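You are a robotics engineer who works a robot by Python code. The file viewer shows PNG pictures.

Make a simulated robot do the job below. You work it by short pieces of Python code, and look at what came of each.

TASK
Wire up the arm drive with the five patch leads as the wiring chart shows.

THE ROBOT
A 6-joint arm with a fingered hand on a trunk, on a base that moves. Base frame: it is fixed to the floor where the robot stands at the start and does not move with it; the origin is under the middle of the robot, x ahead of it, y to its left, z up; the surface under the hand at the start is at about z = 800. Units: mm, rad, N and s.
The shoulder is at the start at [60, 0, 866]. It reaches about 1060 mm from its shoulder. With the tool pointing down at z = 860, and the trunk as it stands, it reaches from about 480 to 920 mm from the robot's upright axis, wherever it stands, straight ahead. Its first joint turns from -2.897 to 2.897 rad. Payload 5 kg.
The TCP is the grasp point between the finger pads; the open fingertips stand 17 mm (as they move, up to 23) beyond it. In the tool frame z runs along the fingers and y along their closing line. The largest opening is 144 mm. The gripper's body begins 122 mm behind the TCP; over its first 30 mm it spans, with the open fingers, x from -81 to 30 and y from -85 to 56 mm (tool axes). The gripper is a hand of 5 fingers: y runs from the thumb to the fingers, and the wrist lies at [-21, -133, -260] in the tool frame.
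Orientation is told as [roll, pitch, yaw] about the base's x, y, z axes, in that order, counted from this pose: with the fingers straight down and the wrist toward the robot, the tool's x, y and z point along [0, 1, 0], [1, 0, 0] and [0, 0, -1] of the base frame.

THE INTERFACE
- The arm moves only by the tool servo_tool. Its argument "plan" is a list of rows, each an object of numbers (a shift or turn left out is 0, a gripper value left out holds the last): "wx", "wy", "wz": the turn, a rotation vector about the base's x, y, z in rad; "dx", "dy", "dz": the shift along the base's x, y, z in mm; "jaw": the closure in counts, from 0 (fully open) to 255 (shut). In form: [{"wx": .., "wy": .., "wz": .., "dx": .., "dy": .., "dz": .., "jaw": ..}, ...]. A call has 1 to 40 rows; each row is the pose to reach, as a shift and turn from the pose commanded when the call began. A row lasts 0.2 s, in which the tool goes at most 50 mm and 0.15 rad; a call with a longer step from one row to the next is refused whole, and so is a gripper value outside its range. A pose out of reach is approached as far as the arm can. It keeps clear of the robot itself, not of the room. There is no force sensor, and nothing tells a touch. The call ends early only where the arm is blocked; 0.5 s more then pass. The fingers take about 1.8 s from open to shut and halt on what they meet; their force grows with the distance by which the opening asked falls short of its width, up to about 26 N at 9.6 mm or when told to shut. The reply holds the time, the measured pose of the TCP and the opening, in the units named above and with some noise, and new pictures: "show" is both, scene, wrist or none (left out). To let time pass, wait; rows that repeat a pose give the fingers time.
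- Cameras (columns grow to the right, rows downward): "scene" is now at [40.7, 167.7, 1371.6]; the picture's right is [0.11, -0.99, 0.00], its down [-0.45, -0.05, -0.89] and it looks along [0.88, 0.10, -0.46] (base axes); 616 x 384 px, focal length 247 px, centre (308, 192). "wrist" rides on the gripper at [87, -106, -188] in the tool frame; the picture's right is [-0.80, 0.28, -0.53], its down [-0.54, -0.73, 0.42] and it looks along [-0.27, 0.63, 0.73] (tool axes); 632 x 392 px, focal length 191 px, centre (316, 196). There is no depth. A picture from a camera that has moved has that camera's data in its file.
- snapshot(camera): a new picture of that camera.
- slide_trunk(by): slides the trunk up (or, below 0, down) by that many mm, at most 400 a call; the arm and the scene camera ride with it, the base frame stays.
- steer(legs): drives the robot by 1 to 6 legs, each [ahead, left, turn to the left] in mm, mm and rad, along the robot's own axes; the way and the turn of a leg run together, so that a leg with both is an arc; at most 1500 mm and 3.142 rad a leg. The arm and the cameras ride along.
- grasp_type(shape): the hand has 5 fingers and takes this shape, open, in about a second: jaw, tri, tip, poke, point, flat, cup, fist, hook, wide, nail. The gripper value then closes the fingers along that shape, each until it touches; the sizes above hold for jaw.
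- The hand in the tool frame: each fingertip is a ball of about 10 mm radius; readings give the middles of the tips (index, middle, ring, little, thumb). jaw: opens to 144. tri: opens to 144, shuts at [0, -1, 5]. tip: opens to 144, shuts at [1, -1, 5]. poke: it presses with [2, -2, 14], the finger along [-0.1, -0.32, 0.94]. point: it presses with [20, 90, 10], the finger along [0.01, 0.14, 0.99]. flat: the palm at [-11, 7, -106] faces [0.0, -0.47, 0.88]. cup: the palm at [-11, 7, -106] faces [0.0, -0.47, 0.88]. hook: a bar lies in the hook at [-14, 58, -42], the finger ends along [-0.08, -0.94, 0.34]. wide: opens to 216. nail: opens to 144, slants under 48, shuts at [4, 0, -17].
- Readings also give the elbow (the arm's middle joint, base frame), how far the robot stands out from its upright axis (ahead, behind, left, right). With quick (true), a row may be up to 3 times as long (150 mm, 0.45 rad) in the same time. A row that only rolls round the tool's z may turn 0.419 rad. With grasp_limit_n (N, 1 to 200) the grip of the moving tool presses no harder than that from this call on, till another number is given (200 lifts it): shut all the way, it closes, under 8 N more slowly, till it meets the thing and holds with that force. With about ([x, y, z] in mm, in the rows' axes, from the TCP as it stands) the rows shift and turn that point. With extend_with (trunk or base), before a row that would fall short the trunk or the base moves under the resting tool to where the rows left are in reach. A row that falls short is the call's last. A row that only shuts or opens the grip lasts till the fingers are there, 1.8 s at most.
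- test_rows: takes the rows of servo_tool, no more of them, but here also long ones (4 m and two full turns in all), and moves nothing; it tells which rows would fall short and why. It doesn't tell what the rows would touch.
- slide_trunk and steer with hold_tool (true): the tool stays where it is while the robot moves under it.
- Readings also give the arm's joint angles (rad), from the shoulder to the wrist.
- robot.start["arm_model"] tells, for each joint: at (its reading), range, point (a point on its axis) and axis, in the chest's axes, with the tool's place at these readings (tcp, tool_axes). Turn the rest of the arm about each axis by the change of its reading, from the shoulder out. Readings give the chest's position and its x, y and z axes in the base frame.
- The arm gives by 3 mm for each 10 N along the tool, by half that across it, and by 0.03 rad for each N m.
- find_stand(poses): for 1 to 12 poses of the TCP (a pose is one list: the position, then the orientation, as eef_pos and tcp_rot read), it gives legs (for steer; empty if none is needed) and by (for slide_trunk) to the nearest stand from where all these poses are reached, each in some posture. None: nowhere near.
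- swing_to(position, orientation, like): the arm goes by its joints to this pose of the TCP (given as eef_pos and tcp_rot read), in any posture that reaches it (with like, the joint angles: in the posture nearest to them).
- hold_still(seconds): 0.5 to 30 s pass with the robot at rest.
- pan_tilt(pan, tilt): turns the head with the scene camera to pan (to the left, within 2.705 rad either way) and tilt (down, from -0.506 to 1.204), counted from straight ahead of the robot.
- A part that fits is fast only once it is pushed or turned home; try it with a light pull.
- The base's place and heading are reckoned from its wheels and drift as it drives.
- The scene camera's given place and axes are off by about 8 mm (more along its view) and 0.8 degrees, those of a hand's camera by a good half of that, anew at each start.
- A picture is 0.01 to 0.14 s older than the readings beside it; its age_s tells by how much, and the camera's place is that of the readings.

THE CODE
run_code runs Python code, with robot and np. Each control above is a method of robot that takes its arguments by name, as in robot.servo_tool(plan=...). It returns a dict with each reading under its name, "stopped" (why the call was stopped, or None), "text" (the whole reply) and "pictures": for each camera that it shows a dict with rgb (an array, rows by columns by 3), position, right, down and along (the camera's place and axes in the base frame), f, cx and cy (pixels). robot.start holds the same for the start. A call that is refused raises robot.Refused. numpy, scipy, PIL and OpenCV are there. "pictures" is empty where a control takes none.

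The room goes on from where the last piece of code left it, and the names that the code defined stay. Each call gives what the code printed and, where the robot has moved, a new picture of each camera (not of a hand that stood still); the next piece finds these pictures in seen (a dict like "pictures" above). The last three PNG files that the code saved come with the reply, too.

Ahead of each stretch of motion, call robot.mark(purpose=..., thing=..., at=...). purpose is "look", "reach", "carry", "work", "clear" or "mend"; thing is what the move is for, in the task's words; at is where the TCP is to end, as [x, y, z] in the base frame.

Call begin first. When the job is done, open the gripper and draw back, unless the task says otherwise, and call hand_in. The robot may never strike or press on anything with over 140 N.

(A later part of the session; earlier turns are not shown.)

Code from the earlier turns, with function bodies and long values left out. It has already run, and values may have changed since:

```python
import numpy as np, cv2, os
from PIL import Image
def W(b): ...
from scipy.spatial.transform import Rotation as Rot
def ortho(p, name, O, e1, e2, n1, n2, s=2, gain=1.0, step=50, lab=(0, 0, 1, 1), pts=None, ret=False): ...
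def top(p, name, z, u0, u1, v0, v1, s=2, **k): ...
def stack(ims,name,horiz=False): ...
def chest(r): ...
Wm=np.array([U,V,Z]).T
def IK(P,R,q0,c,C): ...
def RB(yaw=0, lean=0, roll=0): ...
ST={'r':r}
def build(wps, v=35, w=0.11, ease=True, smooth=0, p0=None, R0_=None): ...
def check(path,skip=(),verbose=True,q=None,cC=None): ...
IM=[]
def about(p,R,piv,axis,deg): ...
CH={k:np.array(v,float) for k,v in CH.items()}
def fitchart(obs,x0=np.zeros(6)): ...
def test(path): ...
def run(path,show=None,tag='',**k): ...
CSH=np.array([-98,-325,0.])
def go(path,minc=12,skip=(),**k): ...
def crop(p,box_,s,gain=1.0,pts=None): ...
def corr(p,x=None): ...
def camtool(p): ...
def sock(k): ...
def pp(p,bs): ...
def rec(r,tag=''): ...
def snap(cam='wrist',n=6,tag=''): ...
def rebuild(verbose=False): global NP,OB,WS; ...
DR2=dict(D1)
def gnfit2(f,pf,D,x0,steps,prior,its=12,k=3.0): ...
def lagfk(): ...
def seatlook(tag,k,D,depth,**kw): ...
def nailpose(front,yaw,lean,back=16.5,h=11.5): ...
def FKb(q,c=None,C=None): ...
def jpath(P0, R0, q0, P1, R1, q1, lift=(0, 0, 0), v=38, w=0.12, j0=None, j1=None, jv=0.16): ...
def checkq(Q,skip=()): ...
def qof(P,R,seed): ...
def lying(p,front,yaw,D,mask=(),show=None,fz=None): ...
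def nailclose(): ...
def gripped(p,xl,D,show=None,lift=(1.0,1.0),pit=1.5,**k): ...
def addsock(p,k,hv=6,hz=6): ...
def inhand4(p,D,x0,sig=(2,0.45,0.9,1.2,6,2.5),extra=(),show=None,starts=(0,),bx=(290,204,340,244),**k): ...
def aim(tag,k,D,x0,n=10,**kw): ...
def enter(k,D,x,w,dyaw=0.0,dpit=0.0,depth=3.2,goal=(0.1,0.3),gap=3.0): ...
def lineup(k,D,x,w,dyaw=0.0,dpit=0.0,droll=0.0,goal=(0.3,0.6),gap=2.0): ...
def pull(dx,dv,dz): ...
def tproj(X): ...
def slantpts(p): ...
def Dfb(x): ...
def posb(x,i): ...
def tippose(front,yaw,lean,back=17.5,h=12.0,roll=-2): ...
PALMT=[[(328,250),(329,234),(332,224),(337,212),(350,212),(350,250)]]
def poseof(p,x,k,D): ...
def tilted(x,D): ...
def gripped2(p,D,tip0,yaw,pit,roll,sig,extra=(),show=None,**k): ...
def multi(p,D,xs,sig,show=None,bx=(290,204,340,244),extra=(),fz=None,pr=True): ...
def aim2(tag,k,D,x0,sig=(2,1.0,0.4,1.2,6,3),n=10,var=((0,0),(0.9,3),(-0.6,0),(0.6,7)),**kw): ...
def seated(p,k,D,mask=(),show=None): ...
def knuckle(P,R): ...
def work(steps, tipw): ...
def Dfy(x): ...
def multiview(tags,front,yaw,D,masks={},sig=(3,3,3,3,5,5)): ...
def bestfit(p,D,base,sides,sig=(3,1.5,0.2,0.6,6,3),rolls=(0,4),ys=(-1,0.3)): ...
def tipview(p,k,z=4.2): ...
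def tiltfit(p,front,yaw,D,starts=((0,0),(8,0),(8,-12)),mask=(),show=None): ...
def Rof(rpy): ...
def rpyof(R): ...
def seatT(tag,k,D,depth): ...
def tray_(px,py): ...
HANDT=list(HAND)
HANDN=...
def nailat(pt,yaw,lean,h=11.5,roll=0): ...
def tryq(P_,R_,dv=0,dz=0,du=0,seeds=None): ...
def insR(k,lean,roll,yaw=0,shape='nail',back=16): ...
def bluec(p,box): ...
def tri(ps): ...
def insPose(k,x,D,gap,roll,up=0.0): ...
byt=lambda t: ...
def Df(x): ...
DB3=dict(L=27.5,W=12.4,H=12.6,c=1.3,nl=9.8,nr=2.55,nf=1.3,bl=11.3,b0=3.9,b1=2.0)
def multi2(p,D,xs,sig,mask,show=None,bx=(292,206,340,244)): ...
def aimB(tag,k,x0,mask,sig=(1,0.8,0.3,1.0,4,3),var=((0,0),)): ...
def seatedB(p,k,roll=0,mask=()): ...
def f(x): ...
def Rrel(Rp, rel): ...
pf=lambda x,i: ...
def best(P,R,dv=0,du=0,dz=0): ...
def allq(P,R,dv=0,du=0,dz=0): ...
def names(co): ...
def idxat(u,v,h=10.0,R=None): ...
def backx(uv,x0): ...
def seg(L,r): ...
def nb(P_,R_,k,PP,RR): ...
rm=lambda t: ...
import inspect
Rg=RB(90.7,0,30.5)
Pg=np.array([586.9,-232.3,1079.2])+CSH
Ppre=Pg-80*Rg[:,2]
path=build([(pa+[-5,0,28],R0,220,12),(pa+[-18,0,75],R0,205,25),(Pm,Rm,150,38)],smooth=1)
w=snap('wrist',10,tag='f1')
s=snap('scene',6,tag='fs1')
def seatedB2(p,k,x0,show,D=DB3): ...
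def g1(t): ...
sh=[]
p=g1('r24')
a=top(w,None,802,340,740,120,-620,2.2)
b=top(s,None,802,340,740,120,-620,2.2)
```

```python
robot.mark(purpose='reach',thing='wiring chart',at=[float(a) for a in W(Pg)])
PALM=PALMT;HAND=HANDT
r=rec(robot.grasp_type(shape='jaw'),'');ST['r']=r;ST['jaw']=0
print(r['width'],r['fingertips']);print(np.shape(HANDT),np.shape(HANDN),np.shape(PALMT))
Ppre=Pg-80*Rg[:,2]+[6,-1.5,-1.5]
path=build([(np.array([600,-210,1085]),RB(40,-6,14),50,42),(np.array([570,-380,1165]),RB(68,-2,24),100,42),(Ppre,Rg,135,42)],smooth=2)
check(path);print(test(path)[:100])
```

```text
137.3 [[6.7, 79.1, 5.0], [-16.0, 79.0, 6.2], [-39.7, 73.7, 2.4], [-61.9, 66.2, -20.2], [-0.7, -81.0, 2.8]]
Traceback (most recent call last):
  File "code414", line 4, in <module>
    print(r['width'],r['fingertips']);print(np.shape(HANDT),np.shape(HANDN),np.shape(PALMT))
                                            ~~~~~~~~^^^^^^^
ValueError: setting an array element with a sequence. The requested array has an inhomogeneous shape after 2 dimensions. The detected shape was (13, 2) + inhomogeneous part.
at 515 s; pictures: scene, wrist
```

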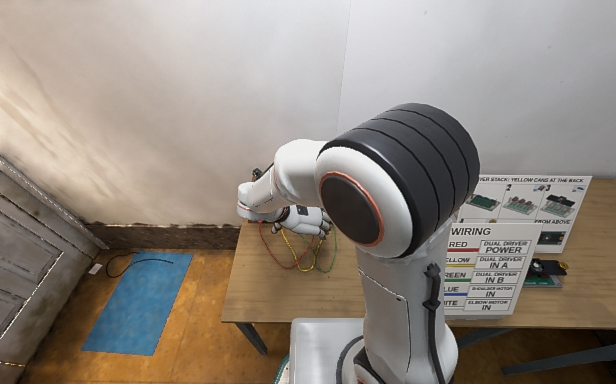

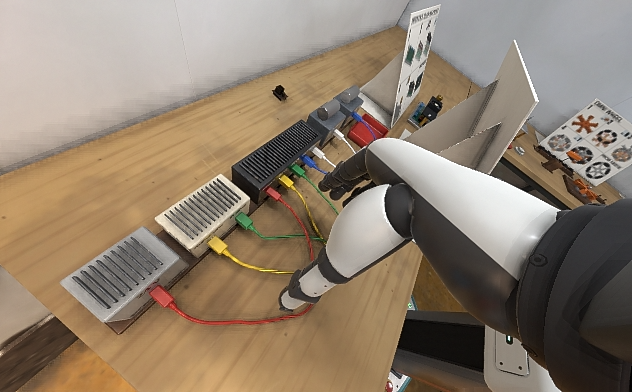

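```python
print(HANDT)
Ppre=Pg-80*Rg[:,2]+[6,-1.5,-1.5]
path=build([(np.array([600,-210,1085]),RB(40,-6,14),50,42),(np.array([570,-380,1165]),RB(68,-2,24),100,42),(Ppre,Rg,135,42)],smooth=2)
check(path);print(test(path)[:100])
pts=[CH[k]+CSH for k in ('TL','TR','FL','FR','BL','BR')]
w1=g1('f1');w2=g1('r35')
print(pp(w1,pts))
stack([crop(w1,(380,20,560,200),5,1.0,pts=pp(w1,pts)),crop(w2,(380,0,580,180),5,1.0,pts=pp(w2,pts))],'a.png')
```

```text
[([90, -118, -196], 22), ([50, -100, -188], 20), ([-21, -10, -120], 42), ([-50, 15, -95], 32), ([0, 15, -100], 32), ([-58, 25, -58], 14), ([-38, 28, -43], 13), ([-14, 28, -37], 13), ([10, 55, -70], 16), ([6, 45, -30], 12), ([5, -45, -85], 27), ([0, -45, -45], 15), ([0, -35, -20], 12)]
rows 16 maxdq 0.29 qend [ 0.65  0.03  0.    1.85 -0.32  1.39 -1.08] bad [] {'chart': (50, 'hand', 15)}
every row is in reach
fingertips at the last pose, as now bent (base frame): [[808.0, 30.0, 1103.0],
[array([537.5 , 102.28]), array([513.93,  39.96]), array([423.41, 248.32]), array([446.28, 159.62]), array([365.15, 202.93]), array([407.16, 129.83])]
at 515 s; pictures: scene, wrist, a.png
```

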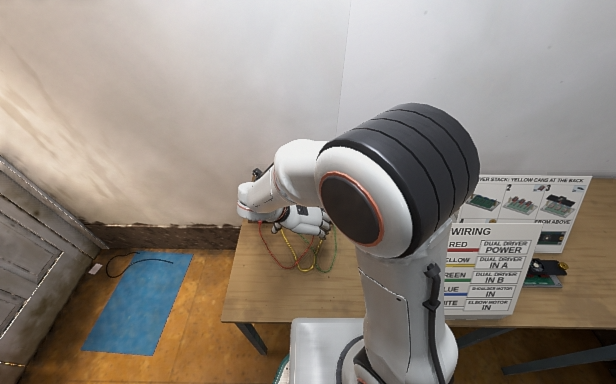

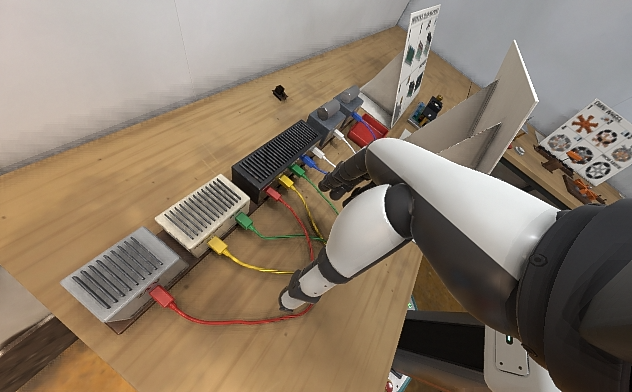

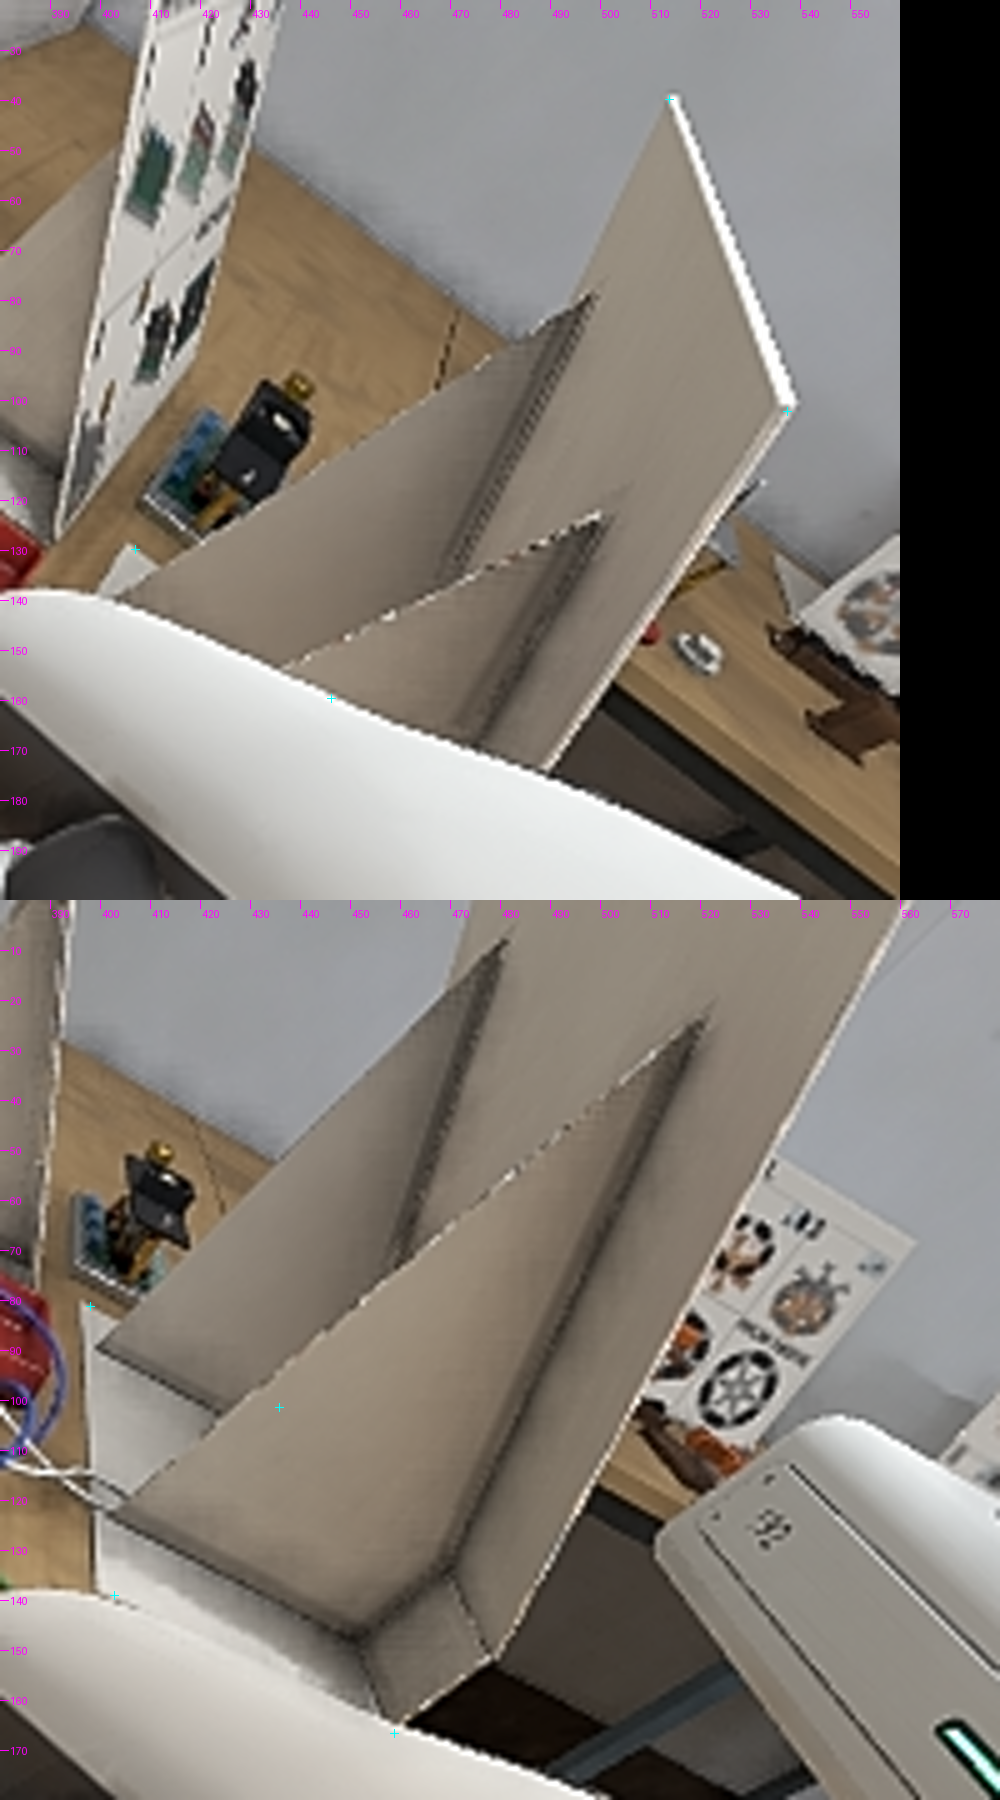

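```python
path=build([(np.array([610,-205,1090]),RB(40,-6,14),55,42),(np.array([578,-380,1172]),RB(68,-2,24),105,42),(Ppre,Rg,135,42)],smooth=2)
r=go(path,minc=30)
w=snap('wrist',10,tag='c1');rebuild()
s=snap('scene',6,tag='cs1')
tp,tR=camtool(w);print(tp,tp-ST['p'],Rot.from_matrix(tR@ST['R'].T).as_rotvec(degrees=True),r['fingertips'])
stack([crop(w,(150,60,450,330),4,1.1,pts=pp(w,pts)),top(w,None,810,480,740,-200,-680,2.5)],'a.png')
```

```text
rows 16 maxdq 0.29 qend [ 0.65  0.03  0.    1.85 -0.32  1.39 -1.08] bad [] {'chart': (50, 'hand', 15)}
t 519.9 pos [ 530.59 -557.42 1148.2 ] err [-4.91  0.88  1.57] rot err(deg) [ 0.15 -0.19 -0.11] w 68.1 q [0.66, 0.01, 0.0, 1.866, -0.316, 1.393, -1.089]
[ 528.94 -556.75 1148.35] [-6.56  1.56  1.72] [ 0.25 -0.14 -0.29] [[8.3, 43.7, 6.1], [-14.1, 44.1, 5.6], [-38.4, 45.4, -0.2], [-60.8, 48.5, -18.3], [0.6, -45.0, 4.4]]
at 520 s; pictures: scene, wrist, a.png
```

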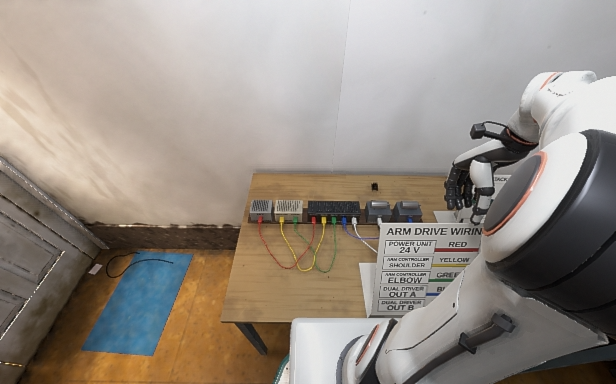

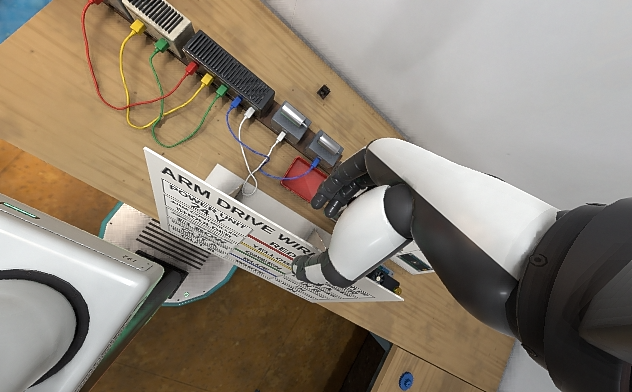

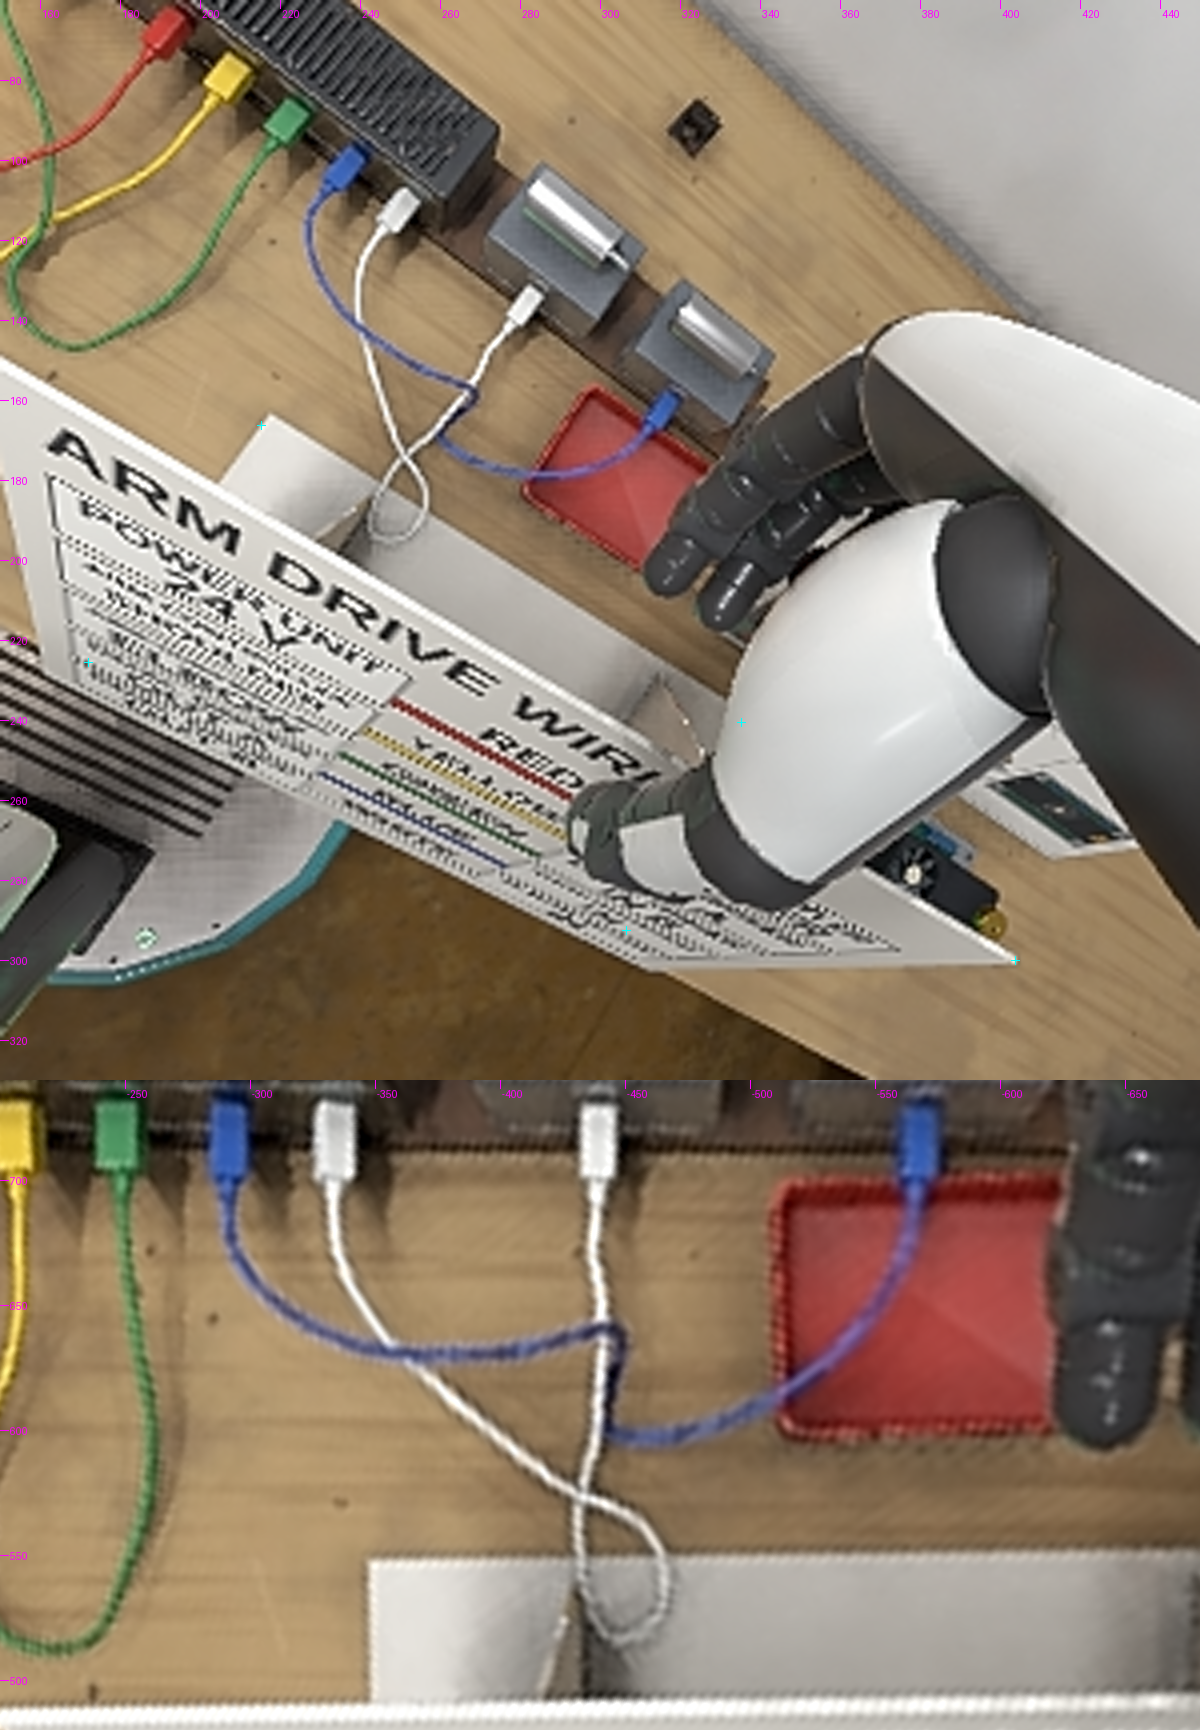

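```python
OFF=np.array([6.4,-1.5,-1.6])
Pc=Pg+OFF
path=build([(Pc-35*Rg[:,2],Rg,160,22),(Pc,Rg,178,14)])
check(path,skip=('chart',))
piv=np.array([358.5,-559.5,800.])+OFF
pt=[about(Pc,Rg,piv,(0,1,0),-a) for a in (3,6,10)]
p2=[(a,b,255) for a,b in pt]+[(pt[-1][0]+[0,0,25],pt[-1][1],255)]
print(p2[-1][0]);check(path+p2,skip=('chart','gusset'));print(test(path+p2)[:200])
r=go(path,minc=10,skip=('chart',))
r=run([(Pc,Rg,255)],grasp_limit_n=22)
w=snap('wrist',8,tag='c2');rebuild();print(r['fingertips'])
stack([crop(w,(120,100,450,350),4,1.1,pts=pp(w,pts))],'a.png')
```

```text
rows 7 maxdq 0.05 qend [ 0.71  0.    0.    2.06 -0.23  1.17 -1.08] bad [] {}
[ 444.84 -558.8  1121.  ]
rows 11 maxdq 0.12 qend [ 0.9  -0.24  0.    2.19 -0.07  1.2  -1.35] bad [] {}
every row is in reach
fingertips at the last pose, as now bent (base frame): [[726.0, -53.0, 1101.0], [742.0, -70.0, 1101.0], [761.0, -84.0, 1106.0], [783.0, -93.0, 1122.0], [673.0, -118.0, 1134.0]]
rows 7 maxdq 0.05 qend [ 0.71  0.    0.    2.06 -0.23  1.17 -1.08] bad [] {}
t 521.8 pos [ 490.36 -557.44 1076.3 ] err [-4.94  1.36 -1.3 ] rot err(deg) [ 0.3  -0.01 -0.02] w 42.5 q [0.721, -0.014, 0.0, 2.072, -0.229, 1.176, -1.098]
t 524.1 pos [ 490.22 -557.44 1076.2 ] err [-5.08  1.36 -1.4 ] rot err(deg) [ 0.25 -0.07  0.23] w 0.0 q [0.721, -0.014, 0.0, 2.072, -0.227, 1.176, -1.103]
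[[8.3, 5.7, 5.8], [-16.3, 7.1, 4.1], [-39.3, 5.5, 1.0], [-59.2, 5.9, -17.3], [-0.5, -12.4, 3.6]]
at 524 s; pictures: scene, wrist, a.png
```

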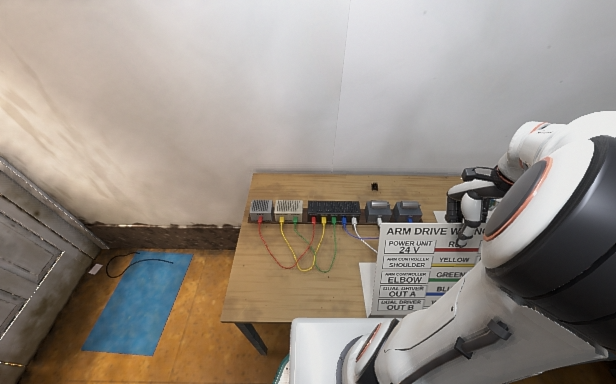

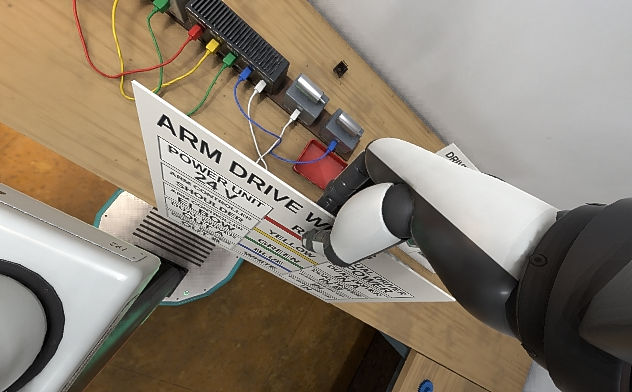

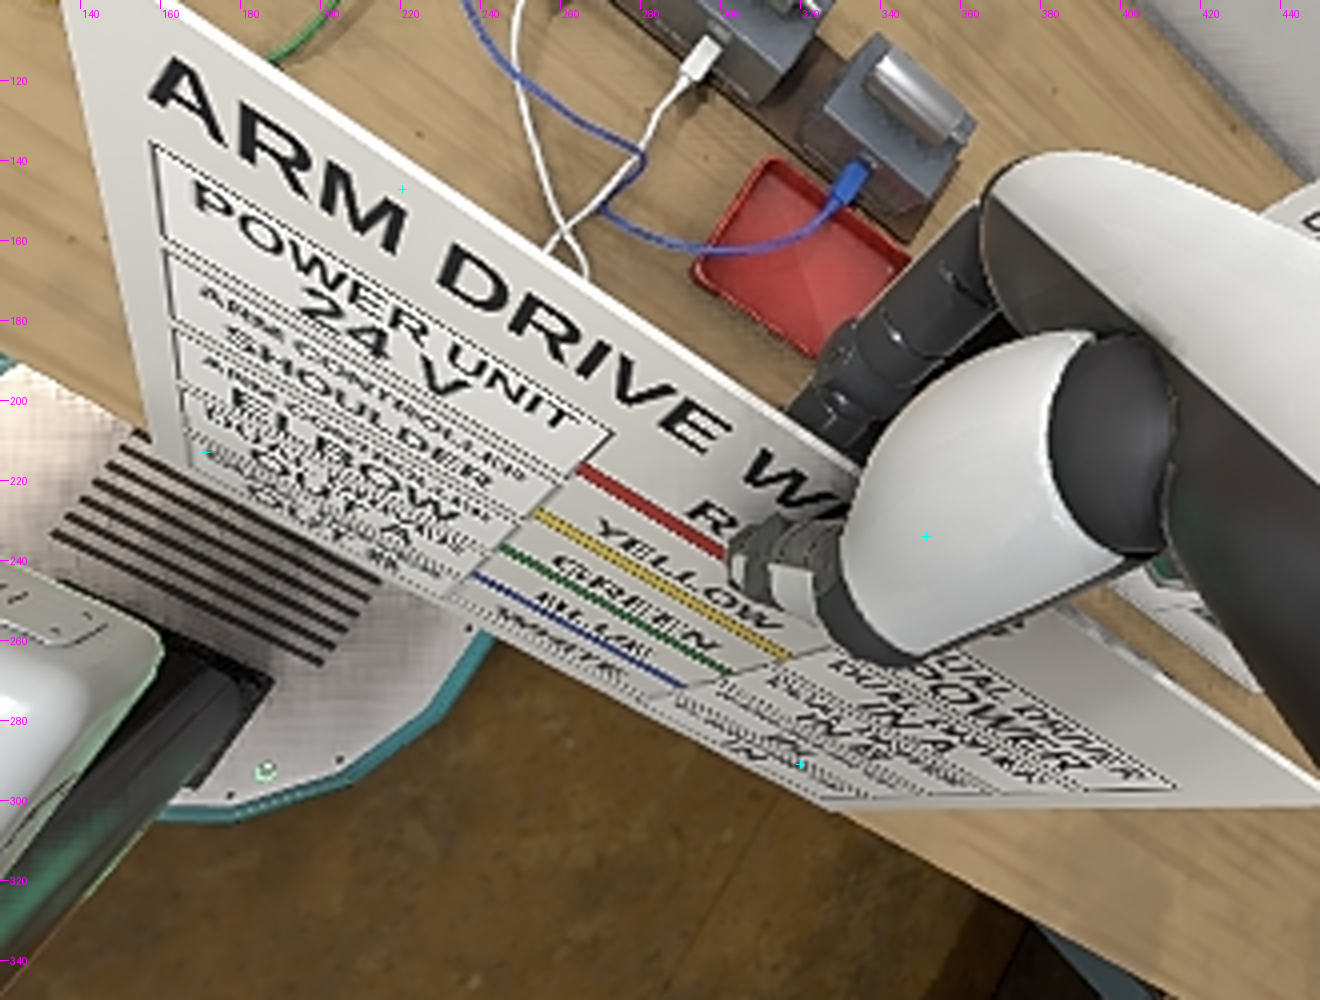

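```python
Pt,Rt=pt[-1]
def carry(lift=25,end=(73,335)):
    rows=[(a,b,255) for a,b in [about(Pc,Rg,piv,(0,1,0),-a) for a in (1.5,4,7,10)]]
    pth=build([(Pt+[4,0,lift],Rt,255,10),(Pt+[22,70,lift+3],Rt,255,18),(Pt+[26,end[1]-35,lift+3],Rt,255,22),(Pt+[end[0]-25,end[1],lift],Rt,255,16),(Pt+[end[0],end[1],lift-8],Rt,255,12)],p0=Pt,R0_=Rt,smooth=2)
    return rows+pth
full=carry()
q=np.array(ST['r']['joint angles']);c,C=chest(ST['r'])
for i,(p_,R_,j) in enumerate(full):
    q,e=IK(W(p_),Wm@R_,q,c,C)
    if i%3==0: print(i,np.round(p_),q)
print(len(full),test(full)[:400])
```

```text
0 [ 488. -559. 1081.] [ 0.73 -0.03  0.    2.08 -0.2   1.16 -1.11]
3 [ 445. -559. 1096.] [ 0.9  -0.21  0.    2.23 -0.03  1.13 -1.35]
6 [ 449. -554. 1116.] [ 0.88 -0.24  0.    2.2  -0.06  1.18 -1.33]
9 [ 460. -513. 1123.] [ 0.77 -0.31  0.    2.24 -0.09  1.19 -1.21]
12 [ 467. -457. 1124.] [ 0.62 -0.41  0.    2.32 -0.13  1.18 -1.03]
15 [ 468. -393. 1124.] [ 0.42 -0.51  0.    2.39 -0.18  1.17 -0.81]
18 [ 470. -330. 1124.] [ 0.18 -0.57  0.    2.42 -0.26  1.17 -0.54]
21 [ 473. -269. 1124.] [-0.07 -0.57  0.    2.43 -0.34  1.17 -0.25]
24 [ 493. -229. 1120.] [-0.21 -0.47  0.    2.38 -0.38  1.12 -0.08]
27 [ 518. -224. 1113.] [-0.21 -0.39  0.    2.33 -0.36  1.07 -0.06]
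28 would fall short: row 13, 14, 15, 16, 17, 18, 19, 20, 21, 22, 23, 24, 25, 26, 27, 28 (row 13: the arm would meet the robot's body; short by 6.0 mm and 0.0 rad; another posture of the arm reaches the last pose; with extend_with the robot looks for a place from which the rows are in reach)
fingertips at the last pose, as now bent (base frame): [[516.0, 210.0, 1106.0], [534.0, 194.0, 1108.0], [551.0,
at 524 s; pictures: scene, wrist
```

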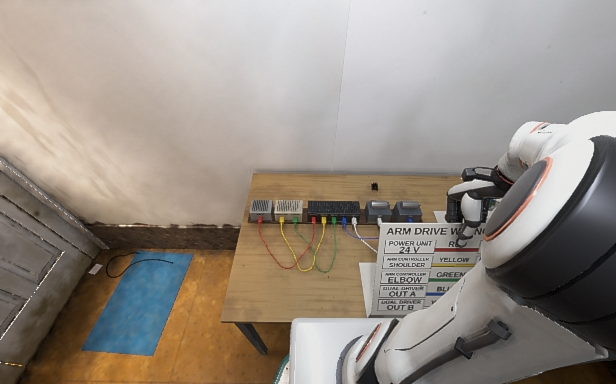

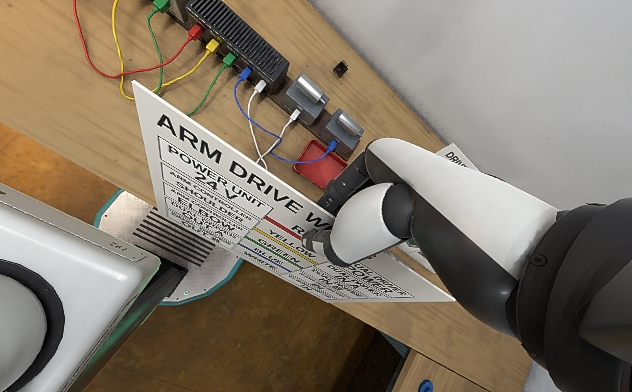

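```python
def carry(fr,lift=22,mid=26,end=(73,335)):
    def ps(a): return about(Pc,Rg,piv,(0,1,0),-a)[0],about(Pc,Rg,piv,(0,1,0),-a*fr)[1],255
    rows=[ps(a) for a in (1.5,4,7,10)];Pt,Rt,_=rows[-1]
    pth=build([(Pt+[6,0,lift],Rt,255,10),(Pt+[mid,70,lift],Rt,255,18),(Pt+[mid+2,end[1]-35,lift],Rt,255,22),(Pt+[end[0]-25,end[1],lift],Rt,255,16),(Pt+[end[0],end[1],lift-6],Rt,255,12)],p0=Pt,R0_=Rt,smooth=2)
    return rows+pth
for fr,mid in ((0,26),(0.3,26),(0.5,26),(0.3,36),(0.5,40),(0.7,40)):
    full=carry(fr,mid=mid);q=np.array(ST['r']['joint angles']);Q=[]
    for p_,R_,j in full:
        q,e=IK(W(p_),Wm@R_,q,c,C);Q.append(q)
    Q=np.array(Q);print(fr,mid,Q[[12,14,16,18],:2].round(2).tolist(),test(full)[:130])
```

```text
0 26 [[0.5, -0.28], [0.38, -0.33], [0.25, -0.37], [0.1, -0.39]] every row is in reach
fingertips at the last pose, as now bent (base frame): [[515.0, 209.0, 1105.0], [533.0, 194.0, 1106.0], [550
0.3 26 [[0.52, -0.32], [0.4, -0.37], [0.26, -0.42], [0.11, -0.44]] every row is in reach
fingertips at the last pose, as now bent (base frame): [[515.0, 209.0, 1105.0], [534.0, 194.0, 1106.0], [550
0.5 26 [[0.54, -0.34], [0.41, -0.4], [0.27, -0.45], [0.11, -0.47]] every row is in reach
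fingertips at the last pose, as now bent (base frame): [[516.0, 210.0, 1105.0], [534.0, 194.0, 1106.0], [551
0.3 36 [[0.52, -0.28], [0.4, -0.34], [0.27, -0.38], [0.12, -0.41]] every row is in reach
fingertips at the last pose, as now bent (base frame): [[515.0, 209.0, 1105.0], [534.0, 194.0, 1106.0], [550
0.5 40 [[0.53, -0.3], [0.41, -0.36], [0.28, -0.4], [0.13, -0.43]] every row is in reach
fingertips at the last pose, as now bent (base frame): [[516.0, 210.0, 1105.0], [534.0, 194.0, 1106.0], [551
0.7 40 [[0.55, -0.32], [0.42, -0.38], [0.29, -0.43], [0.13, -0.46]] every row is in reach
fingertips at the last pose, as now bent (base frame): [[516.0, 210.0, 1105.0], [534.0, 194.0, 1106.0], [551
at 524 s; pictures: scene, wrist
```

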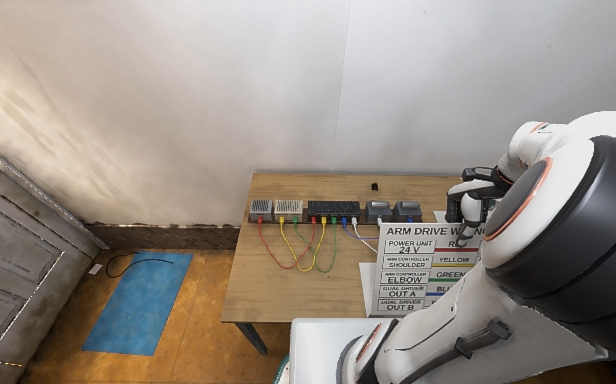

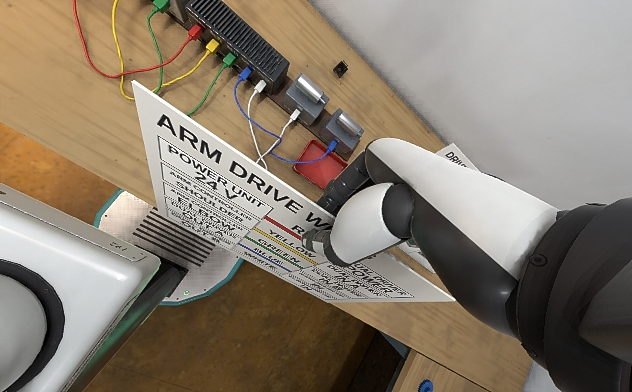

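```python
robot.mark(purpose='carry',thing='wiring chart',at=[float(a) for a in W(Pg+[73,335,5])])
full=carry(0.3,mid=26)
print([np.round(a[0]).tolist() for a in full[:9]])
r=run(full[:7])
w=snap('wrist',6,tag='c3');s=snap('scene',6,tag='cs3');rebuild();print(r['fingertips'])
stack([crop(w,(100,40,480,350),3,1.1),crop(s,(340,190,520,330),6,1.0)],'a.png')
```

```text
[[488.0, -559.0, 1081.0], [476.0, -559.0, 1086.0], [460.0, -559.0, 1091.0], [445.0, -559.0, 1096.0], [446.0, -559.0, 1102.0], [449.0, -558.0, 1108.0], [452.0, -552.0, 1115.0], [456.0, -540.0, 1117.0], [461.0, -524.0, 1118.0]]
t 526.0 pos [ 445.02 -551.39 1116.1 ] err [-6.8   0.64  1.59] rot err(deg) [ 0.19  0.   -0.04] w 0.0 q [0.812, -0.183, 0.0, 2.145, -0.211, 1.26, -1.227]
[[8.3, 7.3, 6.4], [-16.3, 7.1, 4.1], [-39.2, 5.2, 0.3], [-59.6, 5.1, -16.9], [-0.5, -12.4, 3.6]]
at 526 s; pictures: scene, wrist, a.png
```

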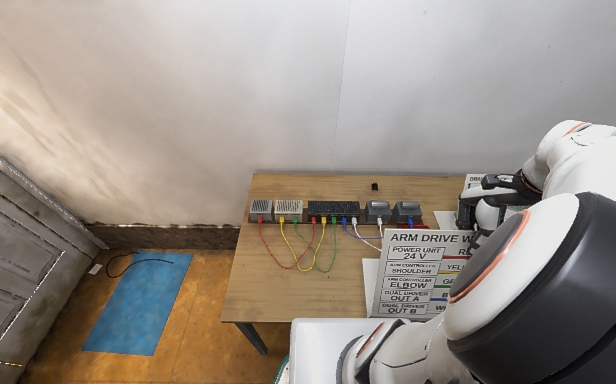

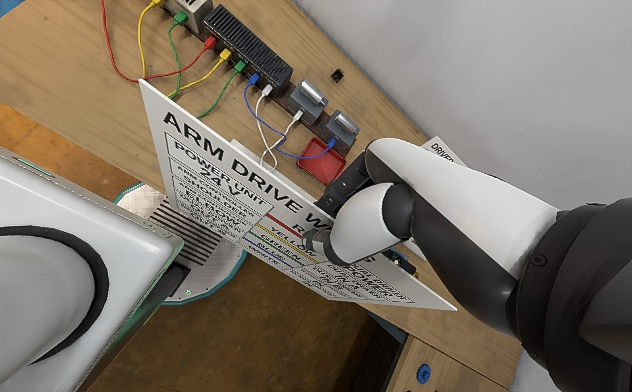

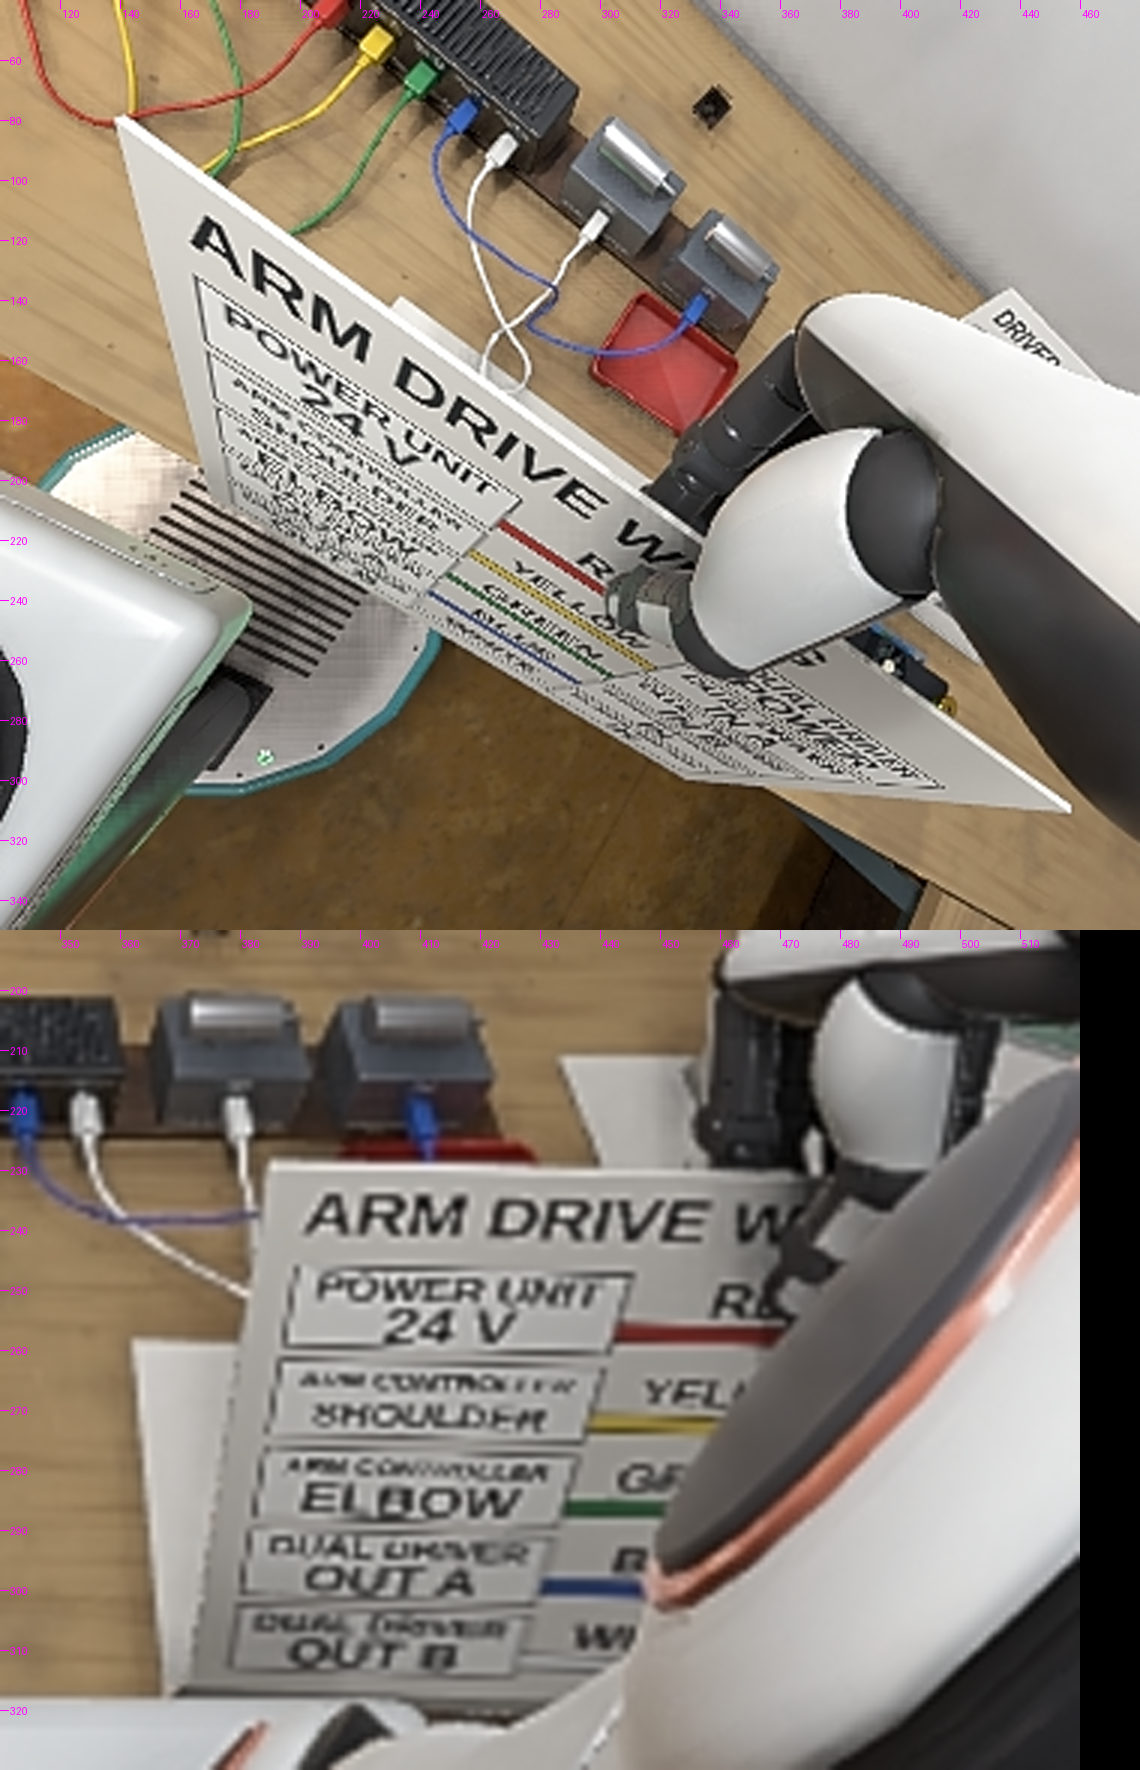

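```python
obs=[(w,'TL',np.array([138.7,78.7])),(w,'TR',np.array([457,310.3])),(w,'FRu',np.array([329,299.3])),(w,'BL',np.array([233,138.5])),(s,'TL',np.array([385,228.5])),(s,'BL',np.array([362,258.3])),(s,'FLu',np.array([371.5,316.7]))]
xc,T=fitchart(obs,np.array([0,-0.17,0,-120,-320,40.]))
for p_,n,uv in obs: print(n,np.round(pp(p_,[T(xc,CH[n])])[0]-uv,1))
```

```text
rot [-1.78 -7.35 -2.76] t [-125.05 -317.98   33.01] rms 0.8311384488516674
{'TL': [468.0, -339.0, 1154.0], 'TR': [454.0, -758.0, 1167.0], 'FL': [359.0, -345.0, 822.0], 'FR': [345.0, -764.0, 834.0], 'BL': [541.0, -350.0, 845.0], 'BR': [526.0, -768.0, 858.0]}
TL [-0.2  0.4]
TR [-0.1 -0.2]
FRu [0.3 0.4]
BL [-1.1  1.1]
TL [-0.1 -0.3]
BL [ 0.4 -0.1]
FLu [-0.4 -2.5]
at 526 s; pictures: none, as the robot has not moved
```

```python
P1=ST['p'].copy();R1=ST['R'].copy()
R2=Rot.from_euler('zx',[2.5,1.0],degrees=True).as_matrix()@R1
path=build([(np.array([471,-485,1118.]),R1,255,16),(np.array([474,-262,1118.]),R2,255,22),(np.array([500,-226,1118.]),R2,255,16),(np.array([530,-225,1114.]),R2,255,12)],smooth=2)
r=go(path,minc=10,skip=('chart','gusset','foot'))
w=snap('wrist',6,tag='c4');s=snap('scene',6,tag='cs4');rebuild();print(r['fingertips'])
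stack([crop(w,(100,20,480,350),3,1.1),crop(s,(220,170,440,330),5,1.0)],'a.png')
```

```text
rows 22 maxdq 0.07 qend [-0.16 -0.25  0.    2.21 -0.33  1.19 -0.22] bad [] {}
t 530.8 pos [ 524.83 -223.75 1114.8 ] err [-5.17  1.25  0.8 ] rot err(deg) [ 0.14  0.24 -0.01] w 0.0 q [-0.159, -0.265, 0.0, 2.224, -0.325, 1.196, -0.22]
[[9.2, 6.6, 6.2], [-15.1, 6.6, 4.6], [-39.0, 2.6, 0.4], [-59.6, 5.1, -16.9], [-0.5, -12.4, 3.6]]
at 531 s; pictures: scene, wrist, a.png
```

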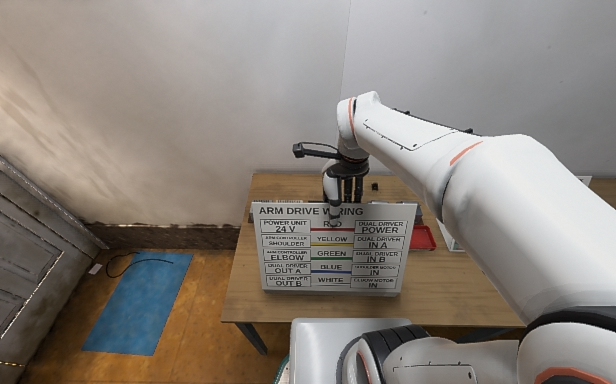

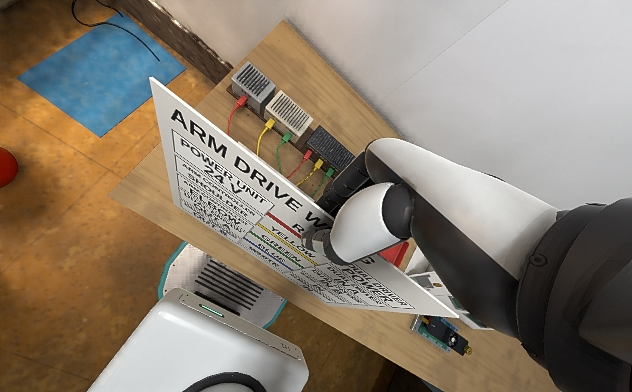

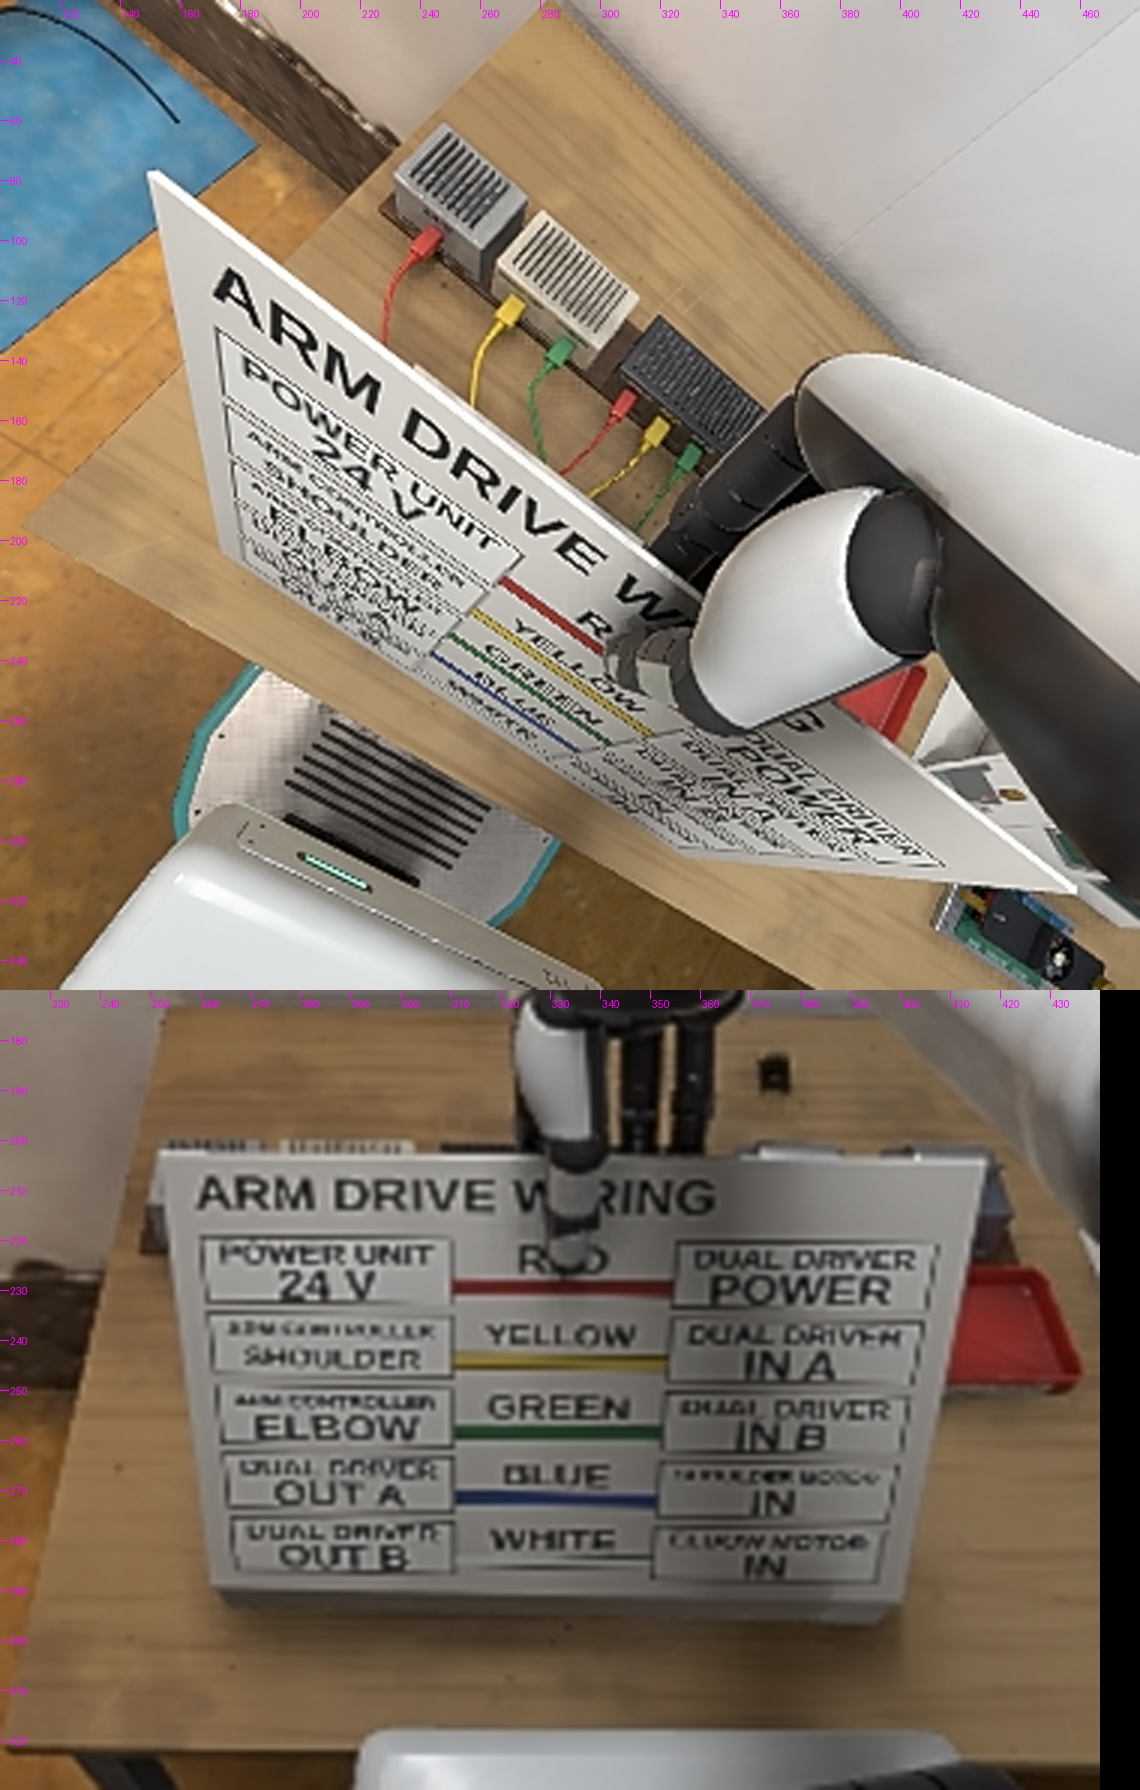

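```python
obs=[(w,'TL',np.array([149,77.3])),(w,'TR',np.array([459,317])),(w,'FRu',np.array([327.3,305.3])),(w,'FLu',np.array([173.3,203.3])),(w,'BL',np.array([238.5,141])),
(s,'TL',np.array([251.7,202.2])),(s,'TR',np.array([417.2,204])),(s,'FLu',np.array([262,288.8])),(s,'FRu',np.array([400.6,292.2])),(s,'FL',np.array([265,293.2])),(s,'FR',np.array([395.5,296.6]))]
xc,T=fitchart(obs,np.array([0,-0.12,0,-45,10,30.]))
for p_,n,uv in obs: print(n,np.round(pp(p_,[T(xc,CH[n])])[0]-uv,1))
print(camtool(w)[0])
```

```text
rot [-2.53 -6.13 -2.47] t [-48.71   9.23  32.11] rms 1.0110715765434228
{'TL': [547.0, -10.0, 1149.0], 'TR': [534.0, -428.0, 1167.0], 'FL': [431.0, -20.0, 819.0], 'FR': [419.0, -439.0, 837.0], 'BL': [613.0, -24.0, 839.0], 'BR': [601.0, -442.0, 857.0]}
TL [0.2 0.1]
TR [-1.5  0.8]
FRu [0.7 1.1]
FLu [-0.3  0.4]
BL [-1.8  1.9]
TL [ 0.  -0.7]
TR [-0.2 -0.9]
FLu [ 0.1 -1.4]
FRu [-0.4 -1. ]
FL [ 0.8 -1.8]
FR [-0.5 -1.5]
[ 524.13 -223.37 1115.35]
at 531 s; pictures: none, as the robot has not moved
```

```python
P1=ST['p'].copy();R1=ST['R'].copy();tp=camtool(w)[0]
FLc=T(xc,CH['FL']-[0,0,3]);FRc=T(xc,CH['FR']-[0,0,3]);print(FLc,FRc)
d1=np.array([11,0,800-FLc[2]]);a=tp+d1;FL1=FLc+d1;FR1=FRc+d1
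ang=np.degrees(np.arctan2(FR1[2]-800,FL1[1]-FR1[1]))
b,Rb_=about(a,R1,FL1,(1,0,0),ang);FR2,_=about(FR1,R1,FL1,(1,0,0),ang);print(ang,FR2)
ax=(FL1-FR2)/np.linalg.norm(FL1-FR2)
c_,Rc_=about(b,R1,FL1,ax,3.0)
o=P1-tp;Rh=Rot.from_euler('y',2.0,degrees=True).as_matrix()@R1
path=build([(tp+[8,0,-6]+o,R1,255,7),(a+o,R1,255,6),(b+o,R1,255,6),(c_+o,Rh,255,6)],smooth=1)
print([np.round(p_[0]).tolist() for p_ in path])
r=go(path,minc=10,skip=('chart','gusset','foot'))
w=snap('wrist',6,tag='c5');s=snap('scene',6,tag='cs5');rebuild();print(r['fingertips'])
stack([crop(w,(100,20,480,350),3,1.1),crop(s,(220,170,440,330),5,1.0)],'a.png')
```

```text
[431.16 -20.43 816.23] [ 419.1  -438.92  834.44]
2.491782238285663 [ 430.1  -439.32  800.  ]
[[533.0, -225.0, 1112.0], [536.0, -225.0, 1108.0], [539.0, -225.0, 1103.0], [541.0, -226.0, 1098.0], [541.0, -230.0, 1094.0], [542.0, -234.0, 1091.0], [544.0, -237.0, 1088.0], [549.0, -238.0, 1086.0], [553.0, -238.0, 1084.0], [556.0, -238.0, 1083.0]]
rows 10 maxdq 0.03 qend [-0.11 -0.12  0.    2.17 -0.29  1.12 -0.25] bad [] {}
t 533.1 pos [ 550.17 -236.71 1084.7 ] err [-5.87  1.54  1.62] rot err(deg) [ 0.23 -0.14 -0.24] w 0.0 q [-0.11, -0.141, 0.0, 2.185, -0.288, 1.126, -0.251]
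[[9.2, 5.4, 6.7], [-15.1, 6.6, 4.6], [-39.0, 2.6, 0.4], [-59.6, 5.1, -16.9], [-0.1, -12.7, 3.9]]
at 533 s; pictures: scene, wrist, a.png
```

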